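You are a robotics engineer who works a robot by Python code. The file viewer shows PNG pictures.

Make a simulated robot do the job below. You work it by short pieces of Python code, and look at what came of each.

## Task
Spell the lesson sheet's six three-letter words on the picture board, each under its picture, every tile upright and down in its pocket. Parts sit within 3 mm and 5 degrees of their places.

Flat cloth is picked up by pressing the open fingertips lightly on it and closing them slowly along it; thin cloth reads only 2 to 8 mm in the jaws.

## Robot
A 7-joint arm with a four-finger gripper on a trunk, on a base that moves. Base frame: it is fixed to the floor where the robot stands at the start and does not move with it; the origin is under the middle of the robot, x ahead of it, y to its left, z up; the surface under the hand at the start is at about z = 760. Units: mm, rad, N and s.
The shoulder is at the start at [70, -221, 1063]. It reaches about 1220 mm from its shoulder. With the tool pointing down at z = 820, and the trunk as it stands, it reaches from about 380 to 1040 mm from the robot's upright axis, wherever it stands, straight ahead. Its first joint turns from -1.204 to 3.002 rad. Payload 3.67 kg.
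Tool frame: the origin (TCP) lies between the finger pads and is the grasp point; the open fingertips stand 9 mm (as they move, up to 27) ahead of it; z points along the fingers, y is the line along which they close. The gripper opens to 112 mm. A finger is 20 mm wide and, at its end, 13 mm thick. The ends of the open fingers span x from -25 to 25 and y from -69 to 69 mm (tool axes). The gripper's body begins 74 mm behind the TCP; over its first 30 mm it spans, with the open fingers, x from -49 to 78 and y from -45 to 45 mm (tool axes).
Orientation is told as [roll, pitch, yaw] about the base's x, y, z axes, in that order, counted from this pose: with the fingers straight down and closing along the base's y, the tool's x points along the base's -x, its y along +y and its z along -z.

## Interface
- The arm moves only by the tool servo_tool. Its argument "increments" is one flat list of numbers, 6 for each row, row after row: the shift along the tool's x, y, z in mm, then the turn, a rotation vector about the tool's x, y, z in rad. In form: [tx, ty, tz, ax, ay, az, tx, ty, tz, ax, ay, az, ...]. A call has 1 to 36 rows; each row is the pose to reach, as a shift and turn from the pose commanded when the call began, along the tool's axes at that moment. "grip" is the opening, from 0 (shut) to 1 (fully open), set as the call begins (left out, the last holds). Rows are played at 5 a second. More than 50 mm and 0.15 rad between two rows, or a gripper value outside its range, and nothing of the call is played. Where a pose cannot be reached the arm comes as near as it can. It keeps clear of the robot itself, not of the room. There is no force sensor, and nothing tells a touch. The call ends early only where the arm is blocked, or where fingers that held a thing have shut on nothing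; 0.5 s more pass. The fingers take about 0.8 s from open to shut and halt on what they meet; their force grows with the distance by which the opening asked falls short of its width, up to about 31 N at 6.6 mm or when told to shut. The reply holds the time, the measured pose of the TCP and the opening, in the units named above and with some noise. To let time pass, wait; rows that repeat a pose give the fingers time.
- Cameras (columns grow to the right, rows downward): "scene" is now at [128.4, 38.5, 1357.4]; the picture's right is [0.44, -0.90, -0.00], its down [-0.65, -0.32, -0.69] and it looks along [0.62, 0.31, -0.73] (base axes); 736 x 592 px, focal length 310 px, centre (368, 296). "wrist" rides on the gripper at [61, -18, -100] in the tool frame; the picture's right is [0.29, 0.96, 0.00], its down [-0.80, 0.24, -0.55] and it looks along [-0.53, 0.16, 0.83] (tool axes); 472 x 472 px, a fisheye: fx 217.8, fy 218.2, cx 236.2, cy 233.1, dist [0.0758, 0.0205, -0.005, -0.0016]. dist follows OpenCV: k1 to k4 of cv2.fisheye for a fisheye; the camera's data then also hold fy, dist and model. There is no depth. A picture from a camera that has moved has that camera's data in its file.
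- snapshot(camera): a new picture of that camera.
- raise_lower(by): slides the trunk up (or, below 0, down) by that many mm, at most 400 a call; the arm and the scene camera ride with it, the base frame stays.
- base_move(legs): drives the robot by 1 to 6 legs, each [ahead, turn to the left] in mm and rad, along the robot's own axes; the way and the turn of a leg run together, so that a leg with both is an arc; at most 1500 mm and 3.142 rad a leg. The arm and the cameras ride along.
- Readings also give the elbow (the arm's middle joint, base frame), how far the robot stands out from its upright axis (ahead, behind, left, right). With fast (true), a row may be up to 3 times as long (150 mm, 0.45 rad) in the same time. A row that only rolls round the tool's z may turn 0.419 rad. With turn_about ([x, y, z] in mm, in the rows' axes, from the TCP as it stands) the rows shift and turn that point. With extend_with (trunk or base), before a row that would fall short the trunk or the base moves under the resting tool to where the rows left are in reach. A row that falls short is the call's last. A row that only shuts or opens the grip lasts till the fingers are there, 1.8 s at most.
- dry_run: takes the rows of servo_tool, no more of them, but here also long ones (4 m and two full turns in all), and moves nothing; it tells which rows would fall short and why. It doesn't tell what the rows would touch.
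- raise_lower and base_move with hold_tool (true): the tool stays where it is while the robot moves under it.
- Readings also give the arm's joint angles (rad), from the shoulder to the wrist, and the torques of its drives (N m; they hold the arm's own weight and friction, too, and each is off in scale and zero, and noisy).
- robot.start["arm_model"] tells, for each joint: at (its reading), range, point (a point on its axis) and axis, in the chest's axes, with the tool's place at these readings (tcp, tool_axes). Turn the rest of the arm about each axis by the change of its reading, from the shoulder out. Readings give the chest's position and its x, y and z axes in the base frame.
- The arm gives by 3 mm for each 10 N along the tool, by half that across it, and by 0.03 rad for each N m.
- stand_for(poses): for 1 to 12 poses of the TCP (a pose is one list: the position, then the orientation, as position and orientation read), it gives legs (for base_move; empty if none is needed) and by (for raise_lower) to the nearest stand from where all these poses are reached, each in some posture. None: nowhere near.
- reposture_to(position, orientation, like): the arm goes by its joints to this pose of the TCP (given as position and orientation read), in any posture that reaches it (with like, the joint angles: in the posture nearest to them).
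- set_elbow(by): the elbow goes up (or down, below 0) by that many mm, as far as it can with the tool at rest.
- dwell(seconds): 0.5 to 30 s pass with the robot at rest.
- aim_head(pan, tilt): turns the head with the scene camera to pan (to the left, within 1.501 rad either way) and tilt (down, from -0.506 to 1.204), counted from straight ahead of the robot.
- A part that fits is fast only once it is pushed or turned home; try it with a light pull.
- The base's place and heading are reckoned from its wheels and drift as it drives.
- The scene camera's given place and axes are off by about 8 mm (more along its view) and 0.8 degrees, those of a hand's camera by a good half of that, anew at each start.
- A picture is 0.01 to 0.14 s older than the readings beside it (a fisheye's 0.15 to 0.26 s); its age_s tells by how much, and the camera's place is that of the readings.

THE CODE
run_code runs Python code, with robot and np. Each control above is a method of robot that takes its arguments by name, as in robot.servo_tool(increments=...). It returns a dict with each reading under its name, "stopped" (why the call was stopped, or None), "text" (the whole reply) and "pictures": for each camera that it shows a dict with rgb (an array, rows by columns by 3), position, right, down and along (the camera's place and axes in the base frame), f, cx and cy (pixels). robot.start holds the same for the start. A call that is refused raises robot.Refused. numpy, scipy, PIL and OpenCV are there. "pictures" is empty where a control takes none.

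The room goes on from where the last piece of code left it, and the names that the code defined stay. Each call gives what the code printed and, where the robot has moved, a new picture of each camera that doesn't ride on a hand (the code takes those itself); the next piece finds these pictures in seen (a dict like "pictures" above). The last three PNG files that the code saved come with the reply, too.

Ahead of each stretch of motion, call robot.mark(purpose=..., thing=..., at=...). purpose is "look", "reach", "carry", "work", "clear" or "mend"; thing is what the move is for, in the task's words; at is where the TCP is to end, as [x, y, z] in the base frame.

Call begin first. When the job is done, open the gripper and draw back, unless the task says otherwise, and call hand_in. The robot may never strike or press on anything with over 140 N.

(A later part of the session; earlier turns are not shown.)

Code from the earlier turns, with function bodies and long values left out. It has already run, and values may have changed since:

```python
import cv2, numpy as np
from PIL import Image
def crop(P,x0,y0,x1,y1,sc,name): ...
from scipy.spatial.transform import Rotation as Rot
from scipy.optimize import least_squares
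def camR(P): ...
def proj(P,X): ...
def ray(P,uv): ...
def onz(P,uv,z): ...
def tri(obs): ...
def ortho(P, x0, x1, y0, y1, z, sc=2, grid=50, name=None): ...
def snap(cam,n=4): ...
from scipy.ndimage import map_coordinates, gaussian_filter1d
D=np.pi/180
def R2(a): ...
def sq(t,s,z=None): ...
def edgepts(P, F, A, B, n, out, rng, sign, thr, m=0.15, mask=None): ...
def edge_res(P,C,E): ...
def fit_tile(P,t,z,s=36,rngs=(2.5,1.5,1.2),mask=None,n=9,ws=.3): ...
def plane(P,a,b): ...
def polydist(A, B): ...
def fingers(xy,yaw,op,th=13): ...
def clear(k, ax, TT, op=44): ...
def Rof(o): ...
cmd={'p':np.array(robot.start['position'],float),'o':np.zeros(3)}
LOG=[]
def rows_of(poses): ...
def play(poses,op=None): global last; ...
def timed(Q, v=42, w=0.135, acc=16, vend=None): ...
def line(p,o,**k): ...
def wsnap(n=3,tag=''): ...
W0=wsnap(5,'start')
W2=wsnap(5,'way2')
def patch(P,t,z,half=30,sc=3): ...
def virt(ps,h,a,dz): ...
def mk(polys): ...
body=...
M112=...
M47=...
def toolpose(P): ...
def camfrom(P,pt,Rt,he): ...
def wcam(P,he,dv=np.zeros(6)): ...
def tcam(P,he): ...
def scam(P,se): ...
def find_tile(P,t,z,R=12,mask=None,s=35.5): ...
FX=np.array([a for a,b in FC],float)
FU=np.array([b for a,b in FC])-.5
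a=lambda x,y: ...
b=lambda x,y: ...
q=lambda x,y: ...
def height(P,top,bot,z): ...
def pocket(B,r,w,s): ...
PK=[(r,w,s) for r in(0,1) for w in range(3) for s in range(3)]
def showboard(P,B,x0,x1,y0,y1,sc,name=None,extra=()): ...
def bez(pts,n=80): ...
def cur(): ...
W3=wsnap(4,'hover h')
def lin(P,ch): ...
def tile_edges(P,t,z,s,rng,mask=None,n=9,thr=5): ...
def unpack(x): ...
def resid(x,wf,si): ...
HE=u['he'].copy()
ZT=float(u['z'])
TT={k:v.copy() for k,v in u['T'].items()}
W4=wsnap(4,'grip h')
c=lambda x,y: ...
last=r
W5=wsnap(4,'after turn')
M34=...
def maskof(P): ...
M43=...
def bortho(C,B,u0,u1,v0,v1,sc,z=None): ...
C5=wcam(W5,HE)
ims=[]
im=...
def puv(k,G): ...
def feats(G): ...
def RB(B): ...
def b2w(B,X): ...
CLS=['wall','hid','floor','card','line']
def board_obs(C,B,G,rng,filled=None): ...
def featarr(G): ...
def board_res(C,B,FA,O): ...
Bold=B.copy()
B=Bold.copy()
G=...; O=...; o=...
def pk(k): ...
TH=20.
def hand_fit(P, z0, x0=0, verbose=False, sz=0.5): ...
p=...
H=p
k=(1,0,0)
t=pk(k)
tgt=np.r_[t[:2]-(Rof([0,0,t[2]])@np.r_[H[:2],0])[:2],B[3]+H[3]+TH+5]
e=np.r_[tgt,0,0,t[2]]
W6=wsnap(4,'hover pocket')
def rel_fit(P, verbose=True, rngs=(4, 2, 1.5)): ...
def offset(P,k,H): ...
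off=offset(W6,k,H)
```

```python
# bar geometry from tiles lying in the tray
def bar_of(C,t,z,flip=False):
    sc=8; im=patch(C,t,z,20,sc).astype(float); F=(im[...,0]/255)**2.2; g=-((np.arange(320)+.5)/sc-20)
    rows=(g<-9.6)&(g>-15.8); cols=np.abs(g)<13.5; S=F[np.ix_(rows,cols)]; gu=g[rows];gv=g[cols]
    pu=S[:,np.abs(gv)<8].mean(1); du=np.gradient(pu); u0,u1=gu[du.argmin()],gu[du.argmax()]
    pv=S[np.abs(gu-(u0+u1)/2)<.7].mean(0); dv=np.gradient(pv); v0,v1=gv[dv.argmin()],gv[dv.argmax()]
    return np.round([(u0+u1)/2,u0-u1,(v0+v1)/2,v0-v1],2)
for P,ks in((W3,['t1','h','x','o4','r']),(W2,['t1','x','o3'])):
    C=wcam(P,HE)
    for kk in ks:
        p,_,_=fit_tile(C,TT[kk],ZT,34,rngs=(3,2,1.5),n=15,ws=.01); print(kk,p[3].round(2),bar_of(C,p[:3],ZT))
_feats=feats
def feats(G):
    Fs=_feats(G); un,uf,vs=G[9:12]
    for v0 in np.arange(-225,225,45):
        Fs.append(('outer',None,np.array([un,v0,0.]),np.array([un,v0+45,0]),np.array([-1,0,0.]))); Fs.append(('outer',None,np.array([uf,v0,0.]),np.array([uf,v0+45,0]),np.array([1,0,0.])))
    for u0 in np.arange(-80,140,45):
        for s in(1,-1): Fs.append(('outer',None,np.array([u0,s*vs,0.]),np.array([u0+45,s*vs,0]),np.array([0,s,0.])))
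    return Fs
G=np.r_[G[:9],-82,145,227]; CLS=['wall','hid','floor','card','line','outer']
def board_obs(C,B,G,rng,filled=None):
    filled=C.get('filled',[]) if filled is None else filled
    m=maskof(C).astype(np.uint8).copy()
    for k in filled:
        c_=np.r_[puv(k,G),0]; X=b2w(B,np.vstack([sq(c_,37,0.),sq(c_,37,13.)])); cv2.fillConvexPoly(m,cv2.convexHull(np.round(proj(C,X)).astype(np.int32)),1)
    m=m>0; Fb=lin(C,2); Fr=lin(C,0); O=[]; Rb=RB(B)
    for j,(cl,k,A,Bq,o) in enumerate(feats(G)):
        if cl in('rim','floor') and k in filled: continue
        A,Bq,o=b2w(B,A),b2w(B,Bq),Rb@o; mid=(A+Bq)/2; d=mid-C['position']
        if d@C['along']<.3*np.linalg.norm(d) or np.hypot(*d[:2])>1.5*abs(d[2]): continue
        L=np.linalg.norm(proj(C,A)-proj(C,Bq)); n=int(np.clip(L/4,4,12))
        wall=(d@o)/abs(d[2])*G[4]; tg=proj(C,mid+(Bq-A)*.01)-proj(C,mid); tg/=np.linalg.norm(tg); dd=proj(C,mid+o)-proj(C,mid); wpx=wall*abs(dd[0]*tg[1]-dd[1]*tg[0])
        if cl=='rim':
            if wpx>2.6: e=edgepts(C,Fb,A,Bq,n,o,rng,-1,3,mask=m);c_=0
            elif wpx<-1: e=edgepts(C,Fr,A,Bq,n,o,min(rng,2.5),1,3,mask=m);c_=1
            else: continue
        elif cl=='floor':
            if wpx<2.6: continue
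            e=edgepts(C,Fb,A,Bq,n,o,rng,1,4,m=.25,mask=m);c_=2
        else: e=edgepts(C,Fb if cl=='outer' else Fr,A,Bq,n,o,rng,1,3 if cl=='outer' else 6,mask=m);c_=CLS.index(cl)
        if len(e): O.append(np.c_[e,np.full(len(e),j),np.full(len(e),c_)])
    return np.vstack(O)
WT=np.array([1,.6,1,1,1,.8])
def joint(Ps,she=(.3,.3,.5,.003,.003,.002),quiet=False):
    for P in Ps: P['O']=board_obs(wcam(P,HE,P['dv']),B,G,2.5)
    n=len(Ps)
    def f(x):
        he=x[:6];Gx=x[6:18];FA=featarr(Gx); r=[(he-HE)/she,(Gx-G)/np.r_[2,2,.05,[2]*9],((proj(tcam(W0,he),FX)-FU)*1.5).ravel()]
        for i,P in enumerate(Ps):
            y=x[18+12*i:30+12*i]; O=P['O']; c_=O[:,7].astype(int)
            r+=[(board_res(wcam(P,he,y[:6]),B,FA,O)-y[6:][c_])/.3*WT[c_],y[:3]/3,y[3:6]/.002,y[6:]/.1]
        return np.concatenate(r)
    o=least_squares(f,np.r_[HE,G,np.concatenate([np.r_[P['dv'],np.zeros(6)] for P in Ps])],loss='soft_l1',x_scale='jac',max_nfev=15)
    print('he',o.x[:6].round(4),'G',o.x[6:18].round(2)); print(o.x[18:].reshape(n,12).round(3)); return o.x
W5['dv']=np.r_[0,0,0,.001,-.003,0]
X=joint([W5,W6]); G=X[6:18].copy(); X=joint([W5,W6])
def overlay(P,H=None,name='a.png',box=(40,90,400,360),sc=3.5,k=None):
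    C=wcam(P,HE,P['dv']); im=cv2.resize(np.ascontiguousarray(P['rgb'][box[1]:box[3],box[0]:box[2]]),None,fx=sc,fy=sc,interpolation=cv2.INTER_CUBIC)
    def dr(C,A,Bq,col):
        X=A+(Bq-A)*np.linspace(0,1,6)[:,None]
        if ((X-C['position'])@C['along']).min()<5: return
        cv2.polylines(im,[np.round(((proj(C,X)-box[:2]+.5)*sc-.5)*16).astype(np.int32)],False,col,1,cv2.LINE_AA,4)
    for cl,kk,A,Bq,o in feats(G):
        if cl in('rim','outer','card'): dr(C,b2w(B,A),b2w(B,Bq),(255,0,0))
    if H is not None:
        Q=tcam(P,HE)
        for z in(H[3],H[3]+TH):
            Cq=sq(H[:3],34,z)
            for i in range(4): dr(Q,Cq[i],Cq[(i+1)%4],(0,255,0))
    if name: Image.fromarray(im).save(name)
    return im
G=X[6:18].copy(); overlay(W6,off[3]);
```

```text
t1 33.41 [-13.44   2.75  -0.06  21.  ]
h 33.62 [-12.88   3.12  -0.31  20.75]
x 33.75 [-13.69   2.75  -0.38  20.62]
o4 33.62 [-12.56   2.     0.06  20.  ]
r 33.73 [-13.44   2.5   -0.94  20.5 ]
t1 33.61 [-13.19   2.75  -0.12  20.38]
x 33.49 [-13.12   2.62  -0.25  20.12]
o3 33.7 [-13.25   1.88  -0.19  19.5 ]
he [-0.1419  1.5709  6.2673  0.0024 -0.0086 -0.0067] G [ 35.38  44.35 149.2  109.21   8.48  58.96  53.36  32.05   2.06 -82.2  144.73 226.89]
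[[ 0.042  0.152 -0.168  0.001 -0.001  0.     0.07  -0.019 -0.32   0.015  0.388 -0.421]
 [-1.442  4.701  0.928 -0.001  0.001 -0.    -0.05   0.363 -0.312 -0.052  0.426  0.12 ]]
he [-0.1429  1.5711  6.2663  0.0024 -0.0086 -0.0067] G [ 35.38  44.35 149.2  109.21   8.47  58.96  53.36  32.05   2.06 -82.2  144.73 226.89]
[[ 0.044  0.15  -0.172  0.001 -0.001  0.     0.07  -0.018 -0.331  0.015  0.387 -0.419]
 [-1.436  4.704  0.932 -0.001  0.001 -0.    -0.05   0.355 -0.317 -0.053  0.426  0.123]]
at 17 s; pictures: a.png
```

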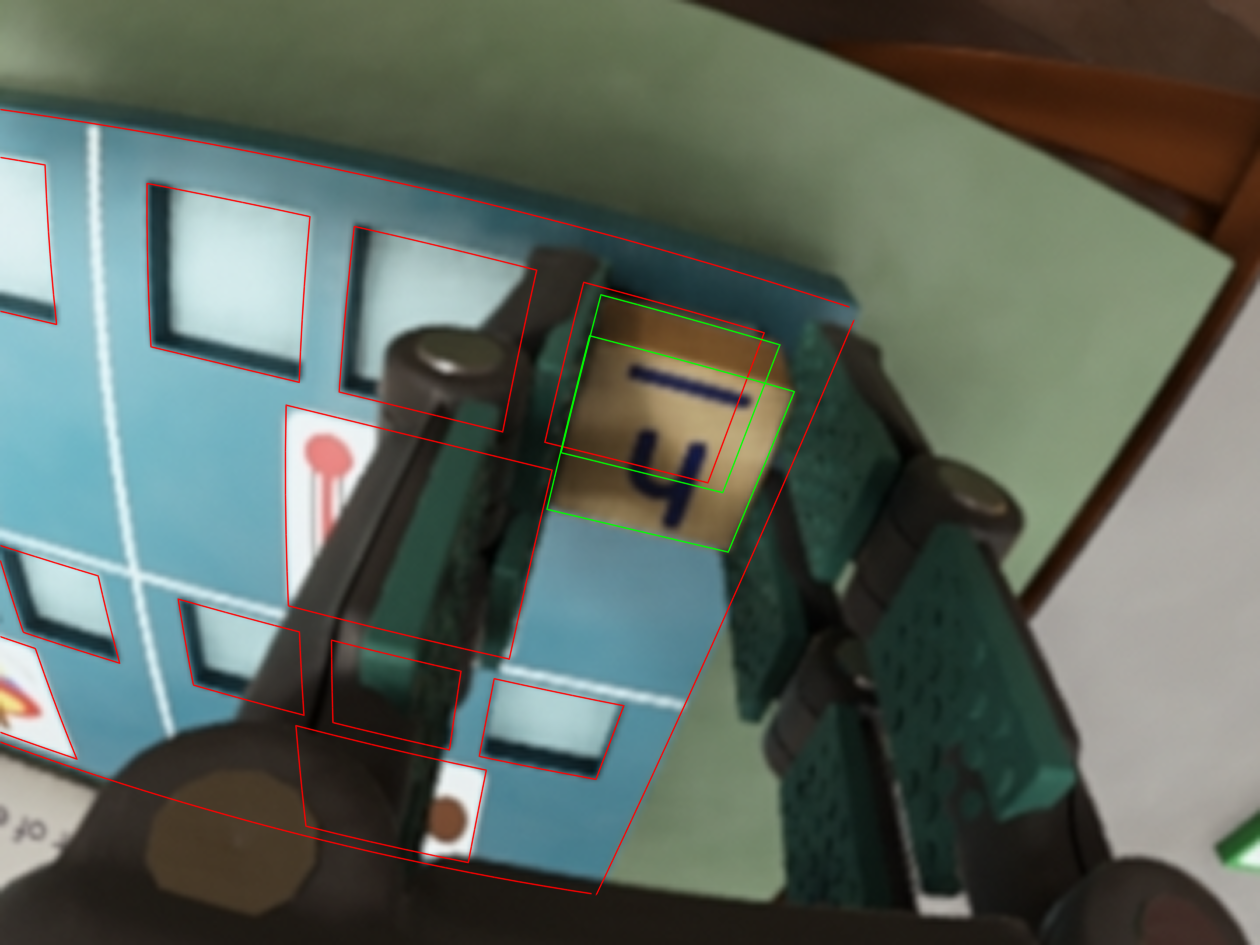

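```python
HE=X[:6].copy(); G[1]=44.4; G[4]=8.3
def hand_fit(P,z0,x0=0,verbose=False,sz=.5):
    Q=tcam(P,HE); r_,g_,b_=lin(P,0),lin(P,1),lin(P,2); p=np.array([x0,Y0,0,z0]); I=P['rgb'].astype(float)
    def segs(p):
        Ct=sq(p[:3],34,p[3]);Cb=sq(p[:3],34,p[3]+TH)
        return [(Ct[0],Ct[1]),(Ct[2],Ct[3]),(Ct[3],Ct[0]),(Cb[0],Cb[1])]
    outs=np.array([[1,0,0],[-1,0,0],[0,1,0],[1,0,0.]]); Fs=[b_,r_-b_,I[...,0]-I[...,1]*.8,r_-b_]
    for rng in(3.5,2,1.5):
        E=[edgepts(Q,F,A,Bq,21,o,rng,1,.7,m=.1) for (A,Bq),o,F in zip(segs(p),outs,Fs)]
        def rr(p): return [((e[:,:2]-proj(Q,A+(Bq-A)*e[:,4:5]))*e[:,2:4]).sum(1) for (A,Bq),e in zip(segs(p),E)]
        o=least_squares(lambda p:np.r_[np.concatenate([r*w for r,w in zip(rr(p),[1,1,.5,1])])/.5,[(p[3]-z0)/sz]*6,[(p[1]-Y0)/.3]*3,[p[2]/.008]*4],p,loss='soft_l1'); p=o.x
    if verbose: print([(len(r),float(np.median(r).round(2)),float(r.std().round(2))) for r in rr(p) if len(r)])
    return p
Y0=.35
for P in(W4,W5,W6): print(hand_fit(P,17.5,-1.5,True).round(3),bar_of(tcam(P,HE),np.array([-1.8,0,np.pi]),17.6))
def rel_fit(P,verbose=True,rngs=(4,2,1.5),init=None):
    FA=featarr(G); pt,Rt=toolpose(P)
    dv=np.zeros(6) if init is None else np.r_[init-pt,Rot.from_matrix(Rof(P['co'])@Rt.T).as_rotvec()*.3]
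    for rng in rngs:
        O=board_obs(wcam(P,HE,dv),B,G,rng); c_=O[:,7].astype(int)
        f=lambda x:np.r_[(board_res(wcam(P,HE,x[:6]),B,FA,O)-x[6:][c_])/.3*WT[c_],x[:3]/5,x[3:6]/.004,(x[6:]-[0,.2,-.35,0,.4,0])/.07]
        o=least_squares(f,np.r_[dv,0,.2,-.35,0,.4,0],loss='soft_l1' if rng>3 else 'cauchy',x_scale='jac'); dv=o.x[:6]
    P['mad']=np.median(np.abs(o.fun[:len(O)]))*.3
    if verbose: print('board fit',np.bincount(c_,minlength=6),'dv',dv[:3].round(2),dv[3:].round(4),'mad',P['mad'].round(2))
    P['dv']=dv; P['O']=O; P['pt']=pt+dv[:3]; P['Rt']=Rot.from_rotvec(dv[3:]).as_matrix()@Rt
    return P['pt'],P['Rt']
def offset(P,k,H,init=None,sz=.5):
    pt,Rt=rel_fit(P,init=init); H=hand_fit(P,H[3],H[0],sz=sz); t=pk(k)
    bot=pt+Rt@np.r_[H[:2],H[3]+TH]; ax=Rt@np.r_[np.cos(H[2]),np.sin(H[2]),0]; dy=(t[2]-np.arctan2(ax[1],ax[0])+np.pi/4)%(np.pi/2)-np.pi/4
    tl=Rot.from_matrix(Rt@Rof(P['co']).T).as_rotvec()
    print('  held',H.round(3),'NEED xy',(t[:2]-bot[:2]).round(2),'yaw',round(dy,4),'bottom',round(bot[2]-B[3],2),'| true-cmd',(pt-P['cp']).round(2),tl.round(4))
    return t[:2]-bot[:2],dy,bot[2]-B[3],H,tl
off=offset(W6,k,H); H=off[3]
e=cur()+np.r_[off[0],-(off[2]-1.8),0,0,off[1]]
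play([(e[:3],e[3:])])
W7=wsnap(3,'over rim'); off=offset(W7,k,H,init=W7['cp']+W6['pt']-W6['cp']); overlay(W7,off[3],box=(140,130,320,280),sc=6);
```

```text
[(21, -0.14, 0.71), (21, -0.27, 0.19), (20, -0.03, 0.42), (8, 0.01, 0.38)]
[-1.901  0.347  0.003 17.802] [-12.94   3.    -0.25  20.62]
[(21, -0.22, 0.19), (19, -0.32, 0.37), (21, -0.12, 0.24), (21, 0.16, 0.06)]
[-1.848  0.143  0.004 17.648] [-12.94   3.    -0.25  20.62]
[(21, -0.09, 0.25), (21, 0.02, 0.13), (21, -0.23, 0.17), (21, 0.09, 0.09)]
[-1.766  0.173  0.001 17.53 ] [-12.94   3.    -0.25  20.62]
board fit [ 71  76  71  33 114  61] dv [-1.45  4.76  0.96] [-0.0015  0.001  -0.0006] mad 0.08
  held [-1.794  0.185  0.001 17.591] NEED xy [ 1.71 -3.17] yaw -0.0024 bottom 5.31 | true-cmd [-1.27  2.54  0.31] [0.0031 0.0031 0.0031]
t 17.9 rows 1 pos [444.5, 514.0, 815.2] err [-0.4 -0.6 -0.2] [0.001 0.    0.001] w 34.0 q7 1.524  
board fit [ 70  78  71  31 114  53] dv [-1.58  4.28  1.29] [0.0036 0.0031 0.005 ] mad 0.09
  held [-1.773  0.189  0.    17.571] NEED xy [-0.12 -0.34] yaw -0.0032 bottom 2.09 | true-cmd [-1.13  2.9   0.57] [0.0026 0.0031 0.0061]
at 18 s; pictures: scene, a.png
```

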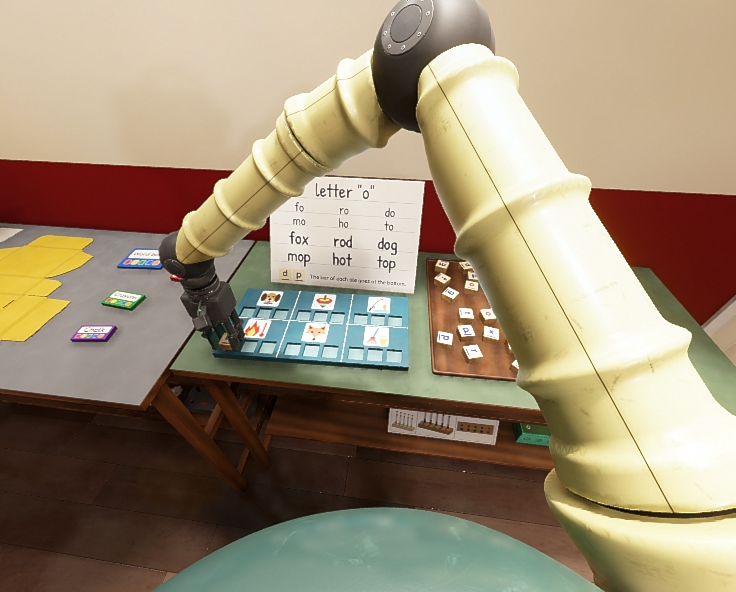

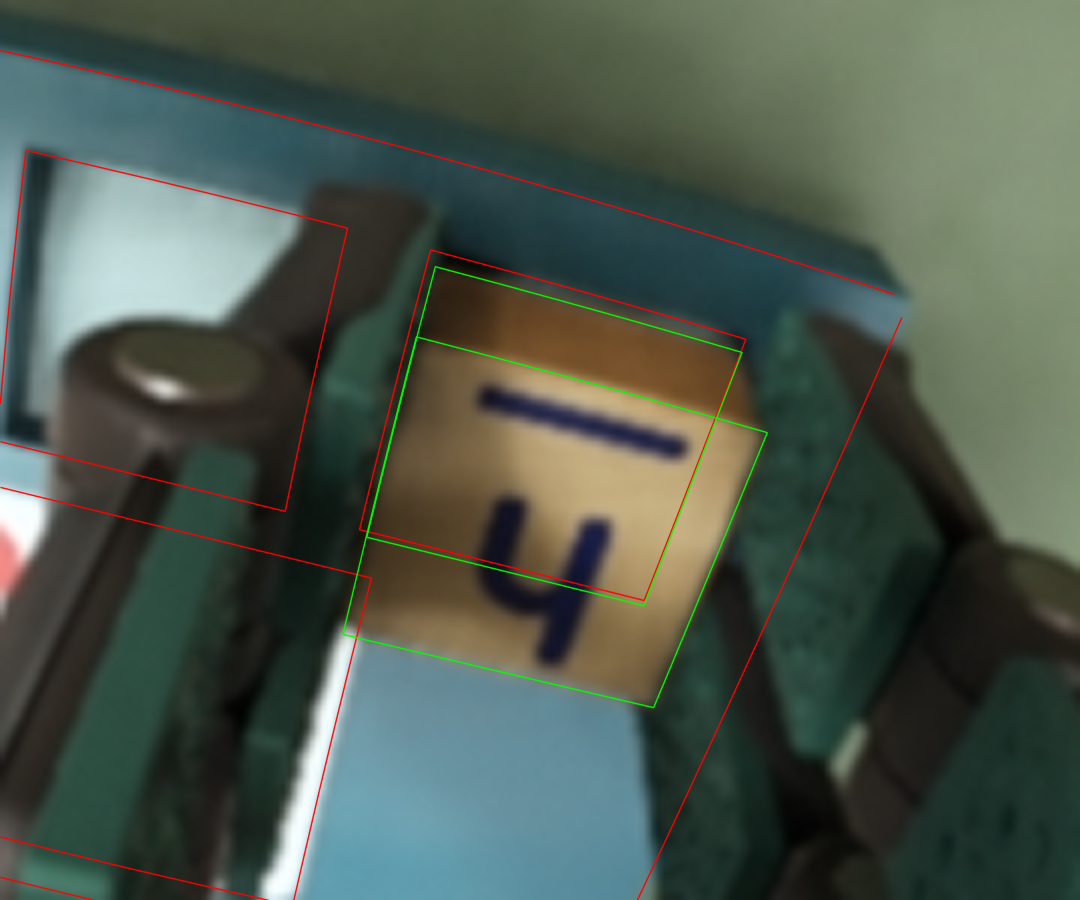

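```python
def insert(off,depth=7.9):
    c0=cur(); d=np.r_[off[0],0,0,0,off[1]]; dz=off[2]+depth
    zs=[max(off[2]-.7,.5),off[2]+2,off[2]+5.5,dz] if off[2]>2.6 else [off[2]+.8,off[2]+4.8,dz]
    play([((c0+d)[:3]-[0,0,z],(c0+d)[3:]) for z in zs])
print(last['joint torques'])
insert(off); print(last['joint torques'])
W8=wsnap(3,'in pocket'); off2=offset(W8,k,H,init=W8['cp']+W7['pt']-W7['cp'],sz=2); overlay(W8,off2[3],box=(140,130,320,280),sc=6);
```

```text
[40.05, 15.68, 12.07, -9.21, -0.39, 0.31, -0.11]
t 18.7 rows 3 pos [446.0, 514.8, 809.2] err [1.2 0.5 3.8] [-0.002   0.002   0.0043] w 34.0 q7 1.522  
[36.8, 14.21, 8.46, -7.69, -0.51, -0.3, 0.08]
board fit [21 36 17  8 12 41] dv [ 2.18  0.21 -5.87] [ 0.0035 -0.0294 -0.0038] mad 0.07
  held [-1.698  0.202 -0.    17.302] NEED xy [-4.04  2.92] yaw 0.0053 bottom -10.73 | true-cmd [ 1.9   0.1  -2.58] [ 0.0001 -0.0256 -0.0002]
at 19 s; pictures: scene, a.png
```

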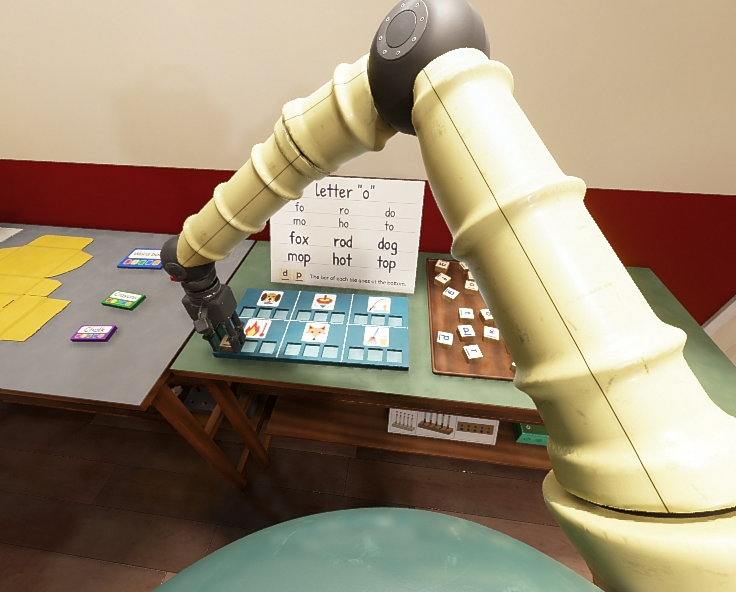

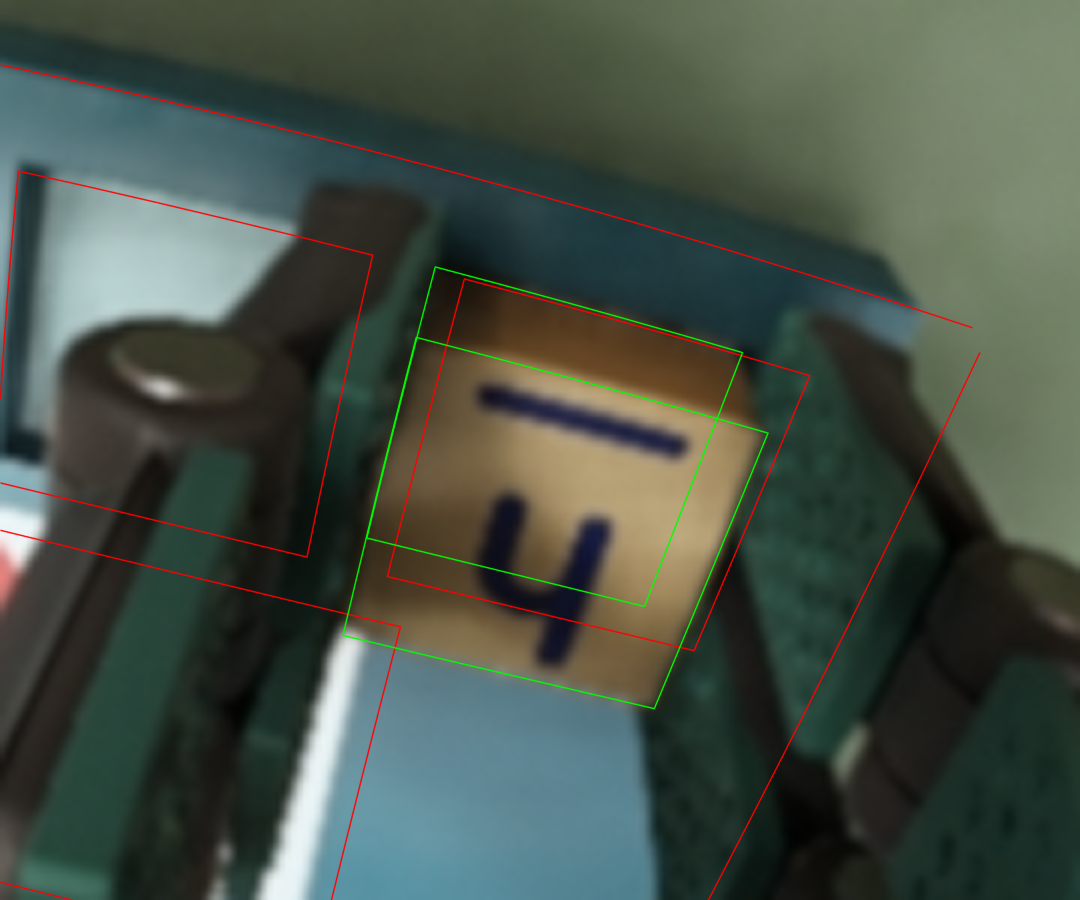

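```python
for dz in(4,6,8):
    off2=offset(W8,k,H,init=W8['cp']+W7['pt']-W7['cp']+[0,0,dz],sz=2)
overlay(W8,off2[3],box=(140,130,320,280),sc=6);
im=np.hstack([np.clip(P['rgb'][160:215,200:290].astype(float)*2.5,0,255).astype(np.uint8) for P in(W7,W8)]); crop(im,0,0,180,55,8,'b.png')
```

```text
board fit [ 70  77  70  23 113  50] dv [-1.21  3.07  4.39] [ 0.0018 -0.0045 -0.0018] mad 0.08
  held [-1.698  0.202 -0.    17.302] NEED xy [0.28 0.11] yaw 0.0034 bottom -0.52 | true-cmd [-1.49  2.96  7.68] [-0.0015 -0.0008  0.0019]
board fit [ 70  77  70  23 113  50] dv [-1.21  3.07  4.39] [ 0.0018 -0.0045 -0.0018] mad 0.08
  held [-1.698  0.202 -0.    17.302] NEED xy [0.28 0.11] yaw 0.0034 bottom -0.52 | true-cmd [-1.49  2.96  7.68] [-0.0015 -0.0008  0.0019]
board fit [ 70  77  70  23 113  50] dv [-1.21  3.07  4.39] [ 0.0018 -0.0045 -0.0018] mad 0.08
  held [-1.698  0.202 -0.    17.302] NEED xy [0.28 0.11] yaw 0.0034 bottom -0.52 | true-cmd [-1.49  2.96  7.68] [-0.0015 -0.0008  0.0019]
at 19 s; pictures: a.png, b.png
```

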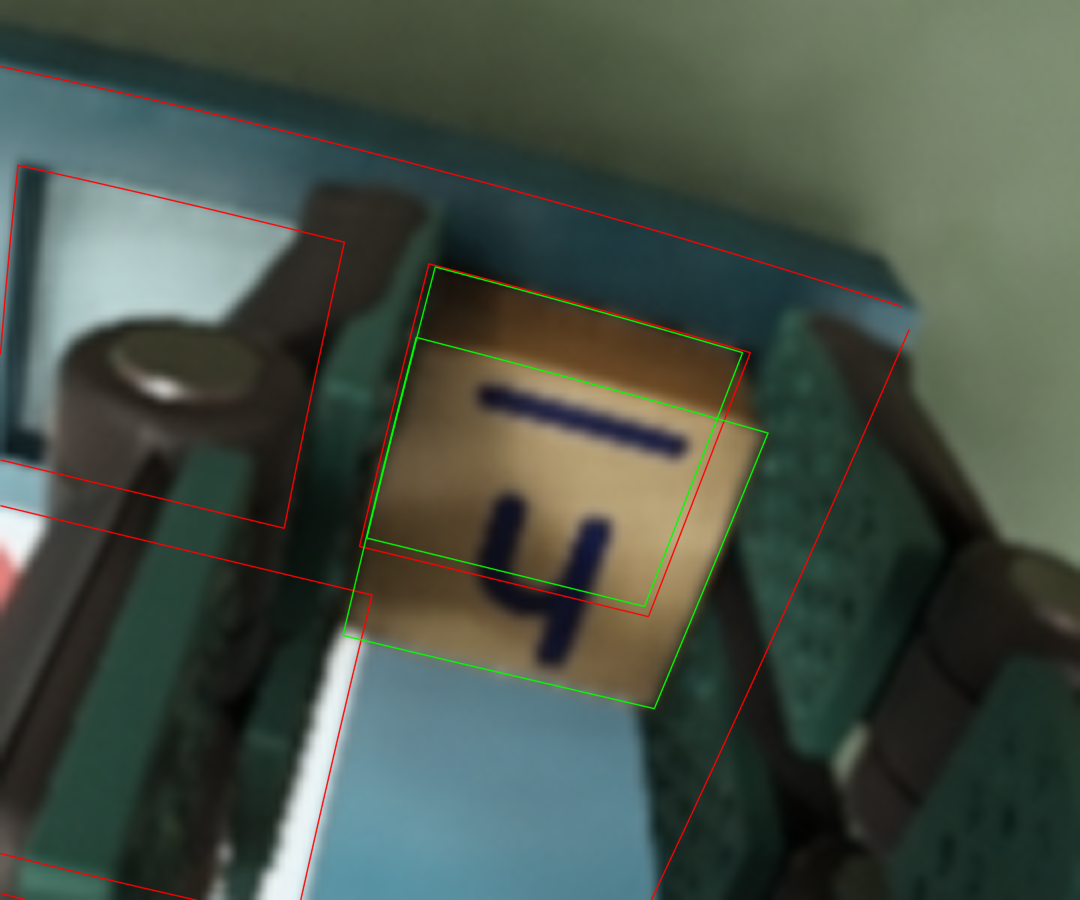

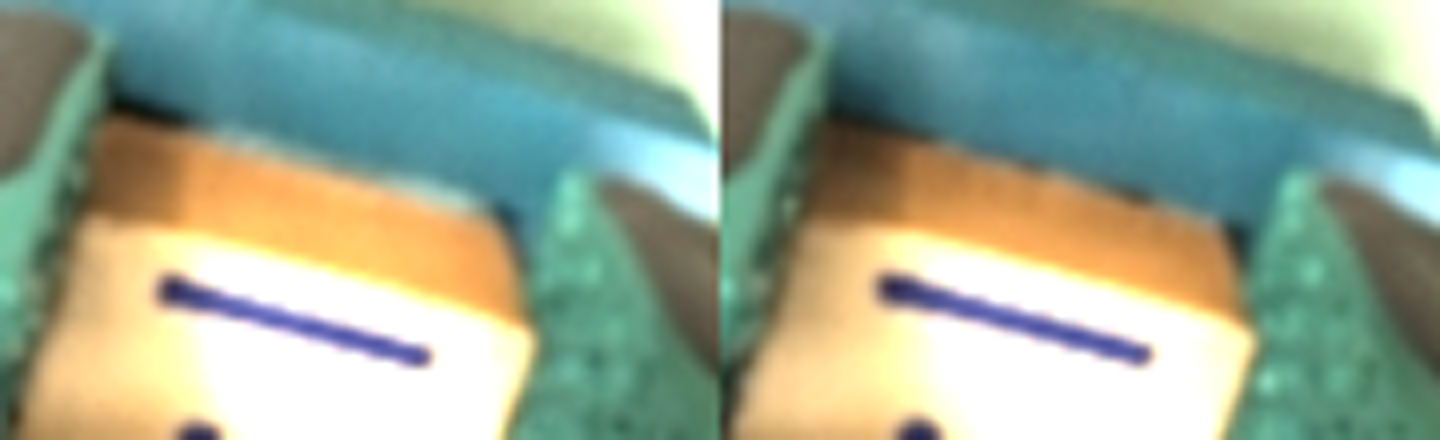

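```python
def gam(im,g=.6): return (255*(im/255.)**g).astype(np.uint8)
ims=[]
for P,Hh in((W5,H),(W7,H),(W8,off2[3])):
    P2=dict(P); P2['rgb']=np.clip(P['rgb']*(1. if P is W5 else 2.2),0,255).astype(np.uint8)
    box=(245,170,280,205)
    ims.append(np.vstack([overlay(P2,Hh,None,box,14),cv2.resize(np.ascontiguousarray(P2['rgb'][170:205,245:280]),None,fx=14,fy=14,interpolation=cv2.INTER_CUBIC)]))
Image.fromarray(np.hstack(ims)).save('a.png')
P2=dict(W3); crop(W3,205,75,375,195,8,'b.png')
am=robot.start['arm_model']
def fk(qs,r):
    Rr=np.eye(3);tt=np.zeros(3);ax=[];pts=[]
    for q_,q0,p_,a_ in zip(qs,am['at'],am['point'],am['axis']):
        a2=Rr@a_;p2=Rr@p_+tt; Rj=Rot.from_rotvec(a2*(q_-q0)).as_matrix(); Rr=Rj@Rr; tt=Rj@(tt-p2)+p2; ax.append(a2);pts.append(p2)
    Ch=np.array(r['chest axes']).T; c0=np.array(r['chest position'])
    return np.array(ax)@Ch.T,np.array(pts)@Ch.T+c0,Ch@(Rr@am['tcp']+tt)+c0,Ch@Rr@np.array(am['tool_axes']).T
ax,pts,tcp,Rt=fk(last['joint angles'],last)
J=np.c_[np.cross(ax,(tcp-[0,0,37]-pts)/1000),ax]; dt=np.array(LOG[-1][2]['joint torques'])-(np.array(LOG[-2][2]['joint torques'])+LOG[-3][2]['joint torques'])/2
sg=np.array([1,1,1,.7,.1,.1,.1]); print(dt,np.linalg.lstsq(J/sg[:,None],-dt/sg,rcond=None)[0].round(2)); print(ax.round(2),tcp)
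for l in LOG[-3:]: print(l[2]['joint angles'],l[2]['joint torques'])
```

```text
[-2.825 -1.435 -4.02   1.875 -0.165 -0.655  0.15 ] [-1.1   1.56  6.5   0.17  0.2   0.15]
[[ 0.43 -0.9   0.  ]
 [ 0.48  0.23 -0.84]
 [ 0.67  0.52  0.53]
 [-0.73  0.33  0.6 ]
 [-0.17  0.76 -0.63]
 [ 0.98  0.22 -0.  ]
 [-0.   -0.   -1.  ]] [444.93540704 513.75387842 807.0299232 ]
[2.143, -0.183, 0.913, 1.618, -0.876, -0.901, 1.518] [39.2, 15.61, 12.89, -9.92, -0.3, 0.4, -0.03]
[2.143, -0.183, 0.906, 1.621, -0.874, -0.899, 1.524] [40.05, 15.68, 12.07, -9.21, -0.39, 0.31, -0.11]
[2.136, -0.188, 0.897, 1.62, -0.874, -0.89, 1.522] [36.8, 14.21, 8.46, -7.69, -0.51, -0.3, 0.08]
at 19 s; pictures: a.png, b.png
```

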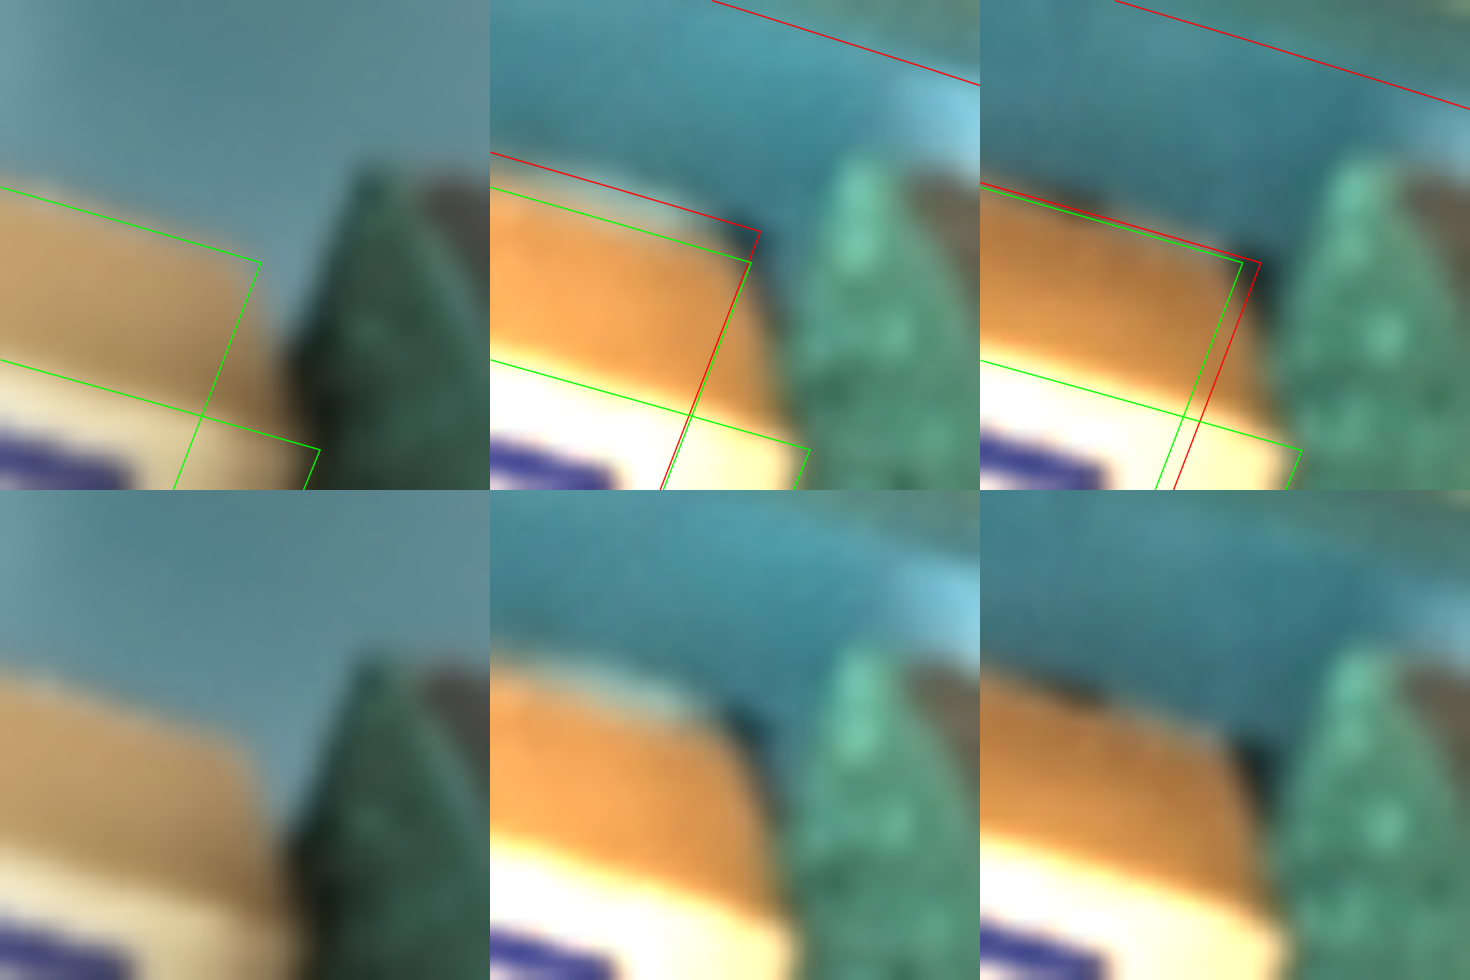

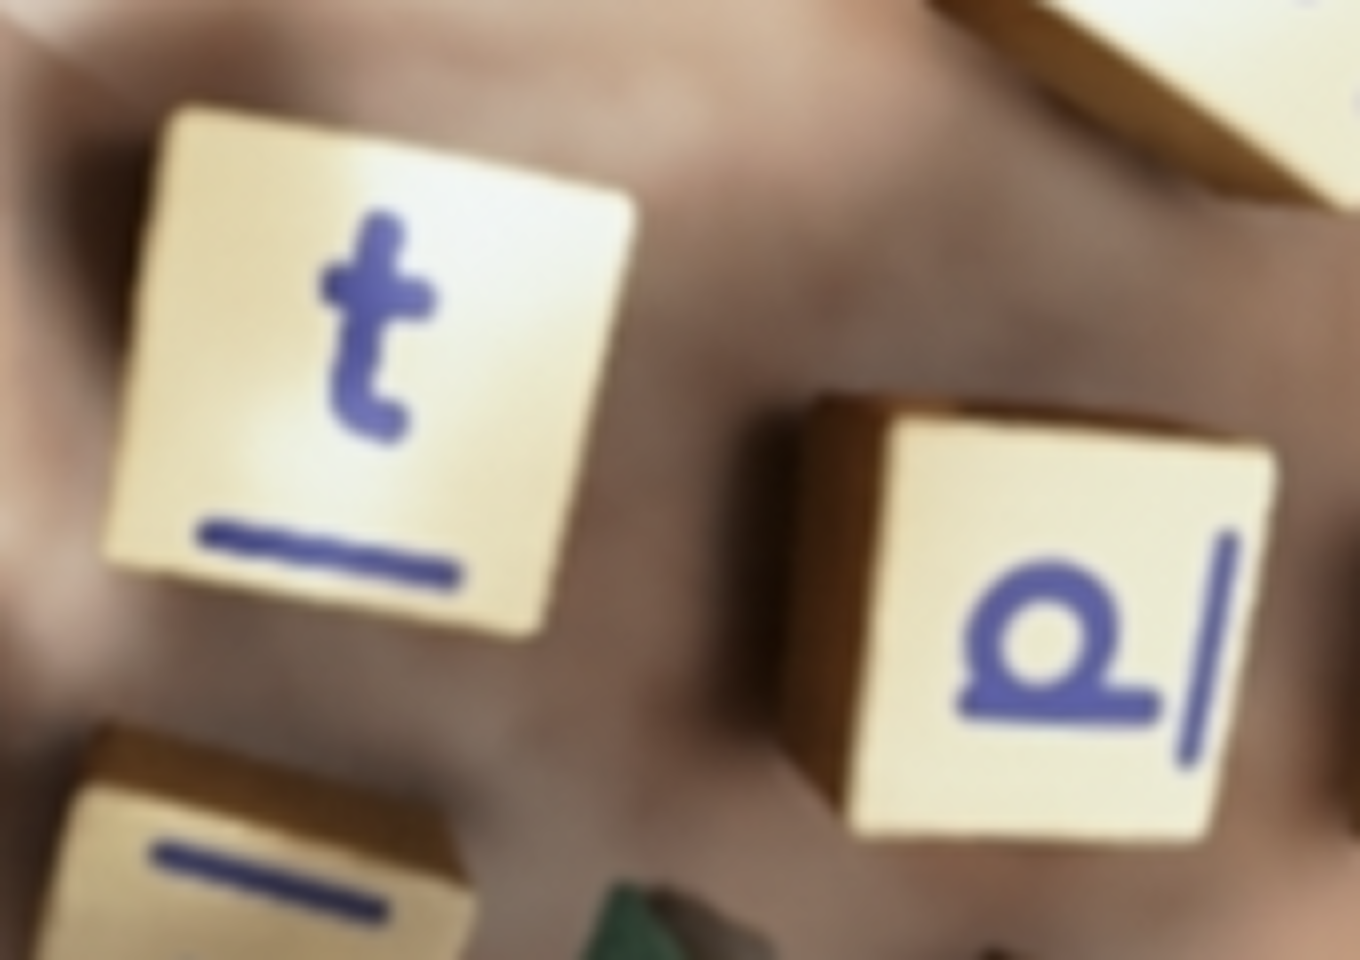

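```python
def prof(P,pts):
    C=wcam(P,HE,P['dv']); uv=proj(C,b2w(B,pts)); return np.stack([map_coordinates(lin(P,ch),[uv[...,1],uv[...,0]],order=3) for ch in range(3)],-1)
c_=puv(k,G); s=np.arange(13.5,21.1,.5)
for P in(W7,W8):
    print('near edge: dist from centre / R / B')
    pts=np.array([[[c_[0]-d,c_[1]+v,0] for d in s] for v in np.arange(-6,13,.5)]); pr=prof(P,pts).mean(0); print(np.c_[s,pr[:,0],pr[:,2]].T.round(1))
    print('left edge')
    pts=np.array([[[c_[0]-uu,c_[1]+d,0] for d in s] for uu in (16,16.5)]); pr=prof(P,pts).mean(0); print(np.c_[s,pr[:,0],pr[:,2]].T.round(1))
Fs=feats(G); P=W8; O=P['O']; rs=board_res(wcam(P,HE,P['dv']),B,featarr(G),O)
for j in np.unique(O[:,6]).astype(int):
    m=O[:,6]==j; f_=Fs[j]; mid=(f_[2]+f_[3])/2
    if np.linalg.norm(mid[:2]-c_)<135 and m.sum()>2: print(CLS[int(O[m,7][0])],(mid[:2]-c_).round(0),f_[4][:2].round(0),m.sum(),np.median(rs[m]).round(2))
```

```text
near edge: dist from centre / R / B
[[13.5 14.  14.5 15.  15.5 16.  16.5 17.  17.5 18.  18.5 19.  19.5 20.  20.5 21. ]
 [38.8 38.  37.3 35.8 32.2 26.1 19.  13.1  8.8  5.6  3.5  2.5  2.3  2.3  2.4  2.5]
 [ 4.1  4.1  4.6  5.5  7.1  9.  10.8 12.1 12.4 11.4 10.1  9.7 10.1 10.6 11.1 11.6]]
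left edge
[[13.5 14.  14.5 15.  15.5 16.  16.5 17.  17.5 18.  18.5 19.  19.5 20.  20.5 21. ]
 [21.3 19.  17.1 15.9 14.2 11.8  8.8  5.6  3.2  2.1  2.   2.5  2.9  3.1  3.5  4.2]
 [10.7  9.   7.5  6.6  5.8  5.3  4.5  3.5  3.   3.6  5.1  7.2  8.9  9.6  9.9 10.9]]
near edge: dist from centre / R / B
[[13.5 14.  14.5 15.  15.5 16.  16.5 17.  17.5 18.  18.5 19.  19.5 20.  20.5 21. ]
 [26.4 24.4 22.6 21.4 20.4 19.4 17.8 14.4  9.7  5.6  3.3  2.4  2.2  2.1  2.2  2.2]
 [ 2.9  2.6  2.5  2.4  2.4  2.6  3.2  3.8  4.3  4.9  5.8  7.   8.1  8.7  9.2  9.6]]
left edge
[[13.5 14.  14.5 15.  15.5 16.  16.5 17.  17.5 18.  18.5 19.  19.5 20.  20.5 21. ]
 [16.4 15.7 15.6 15.5 15.1 13.6 10.3  6.2  3.   1.3  0.8  1.2  1.9  2.8  3.5  3.7]
 [ 2.8  2.8  3.   3.1  3.2  3.2  2.8  1.8  1.2  1.   1.6  3.   5.   7.1  8.4  8.8]]
wall [127.   0.] [1. 0.] 8 -0.37
floor [127.   0.] [1. 0.] 8 -0.35
hid [92.  0.] [-1.  0.] 9 -0.01
hid [ 92. -89.] [-1.  0.] 6 0.09
wall [  0. -62.] [ 0. -1.] 12 0.06
floor [  0. -62.] [ 0. -1.] 11 -1.29
hid [-18. -44.] [-1.  0.] 10 0.42
card [ 53. -74.] [ 0. -1.] 9 -0.09
wall [ 18. -89.] [1. 0.] 11 -0.03
floor [ 18. -89.] [1. 0.] 10 -0.31
wall [   0. -106.] [ 0. -1.] 12 -0.08
floor [   0. -106.] [ 0. -1.] 11 -0.75
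hid [-18. -89.] [-1.  0.] 11 0.48
hid [  0. -71.] [0. 1.] 12 0.52
hid [   0. -132.] [0. 1.] 10 0.48
line [   2. -118.] [0. 1.] 12 0.17
line [  57. -118.] [0. 1.] 12 0.32
line [ 88. -96.] [1. 0.] 10 0.51
line [88.  9.] [1. 0.] 12 0.46
line [   2. -120.] [ 0. -1.] 12 0.4
line [  57. -120.] [ 0. -1.] 12 0.46
line [ 86. -96.] [-1.  0.] 11 0.52
line [86.  9.] [-1.  0.] 12 0.46
outer [ -28. -126.] [-1.  0.] 12 0.15
outer [-28. -81.] [-1.  0.] 12 0.22
outer [-28. -36.] [-1.  0.] 9 0.21
outer [87. 33.] [0. 1.] 8 0.07
at 19 s; pictures: none, as the robot has not moved
```

```python
c0=cur(); d=np.r_[R2(B[2])@[0,.8],0]
robot.mark(purpose='mend',thing='tile h',at=[float(v) for v in c0[:3]+d])
play([(c0[:3]+[0,0,7],c0[3:]),(c0[:3]+d+[0,0,8.3],c0[3:]),(c0[:3]+d+[0,0,7],c0[3:]),(c0[:3]+d+[0,0,4.8],c0[3:])])
W9=wsnap(3,'retry'); off=offset(W9,k,off2[3],init=W9['cp']+W7['pt']-W7['cp']+[0,0,1]); overlay(W9,off[3],box=(140,130,320,280),sc=6);
```

```text
t 19.8 rows 4 pos [443.2, 515.5, 810.0] err [-1.4  0.4 -0.2] [-0.003  -0.002   0.0043] w 34.0 q7 1.529  
board fit [ 68  77  70  24 103  50] dv [-1.59  4.03  1.24] [ 0.0018  0.0004 -0.0004] mad 0.09
  held [-1.734  0.231  0.001 17.218] NEED xy [0.03 0.16] yaw 0.005 bottom -1.46 | true-cmd [-1.02  2.2   1.86] [-0.0042  0.0003  0.0017]
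at 20 s; pictures: scene, a.png
```

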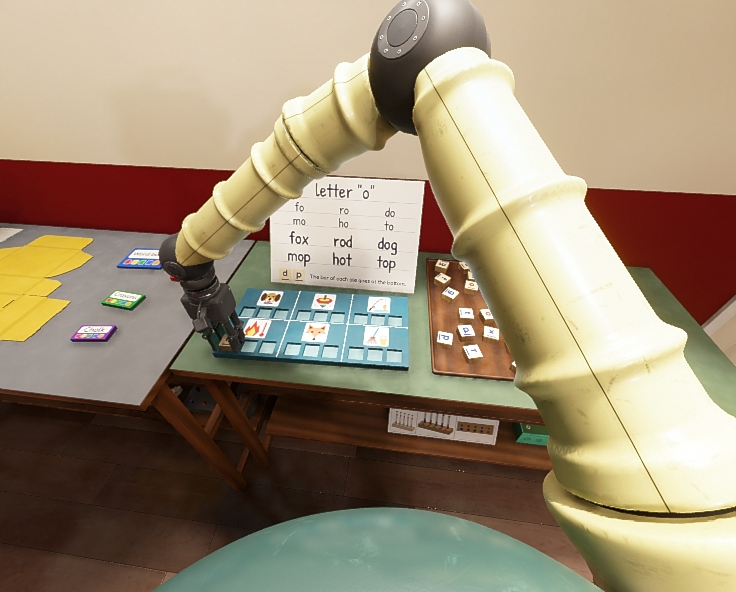

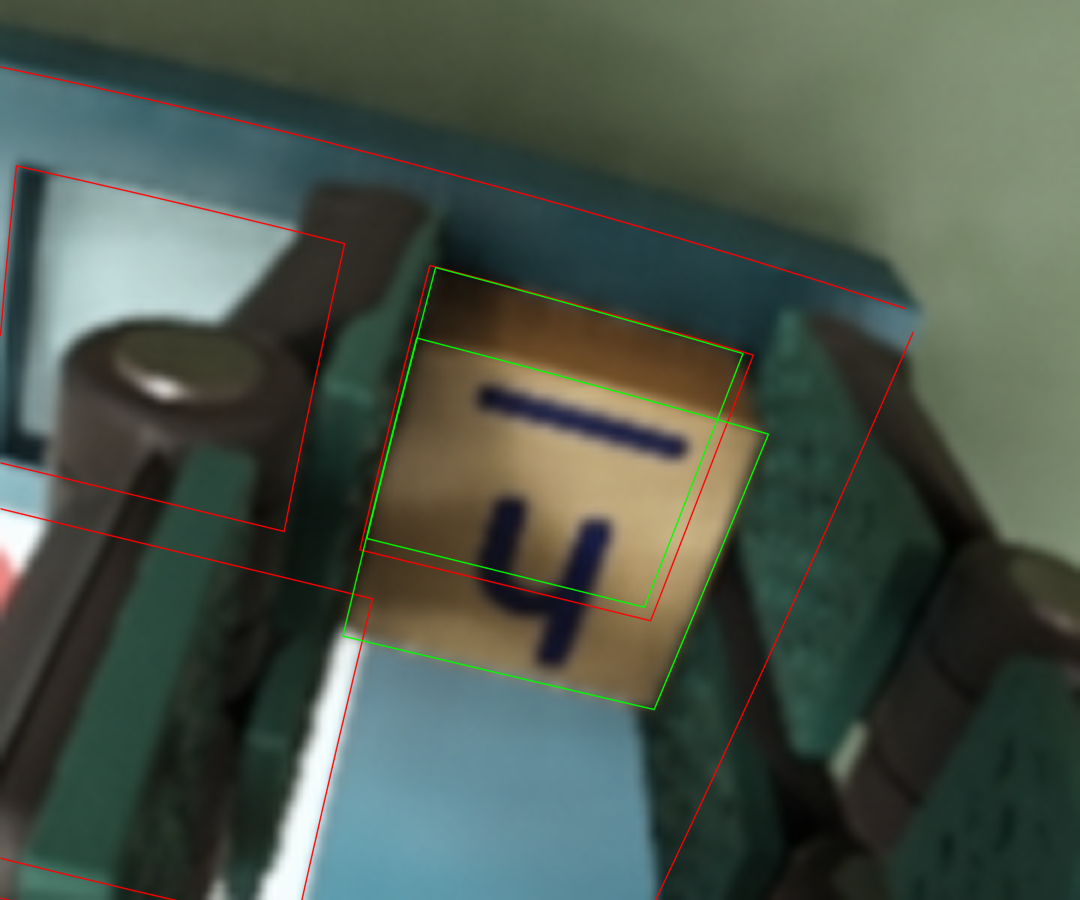

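```python
print(last['joint torques'],last['joint angles'])
c0=cur(); d=np.r_[R2(B[2])@[0.1,.5],0]
play([(c0[:3]+d+[0,0,-.5],c0[3:]),(c0[:3]+d+[0,0,-3.2],c0[3:])])
print(last['joint torques'],last['joint angles'])
def best_fit(P,base,dzs=(0,2.5,5)):
    best=None
    for dz in dzs:
        rel_fit(P,False,init=base+[0,0,dz]); sc=len(P['O'])
        if best is None or sc>best[0]: best=(sc,P['pt'].copy())
    return best[1]
W10=wsnap(3,'retry2'); off=offset(W10,k,off[3],init=best_fit(W10,W10['cp']+W7['pt']-W7['cp'])); overlay(W10,off[3],box=(140,130,320,280),sc=6);
```

```text
[39.92, 15.8, 12.32, -10.71, -0.53, 0.24, 0.06] [2.138, -0.187, 0.904, 1.62, -0.881, -0.899, 1.529]
t 20.5 rows 2 pos [445.0, 514.4, 806.5] err [ 0.4 -1.2 -0.5] [-0.001   0.      0.0043] w 34.0 q7 1.527  
[39.15, 15.2, 11.38, -9.32, -0.43, 0.12, 0.12] [2.133, -0.188, 0.901, 1.616, -0.881, -0.895, 1.527]
board fit [63 74 69 25 94 46] dv [-1.58  3.63 -0.23] [0.0001 0.0022 0.0006] mad 0.09
  held [-1.997  0.271  0.002 17.451] NEED xy [ 0.04 -0.92] yaw 0.006 bottom -4.97 | true-cmd [-1.15  2.71  1.79] [-0.0052  0.0023  0.0015]
at 20 s; pictures: scene, a.png
```

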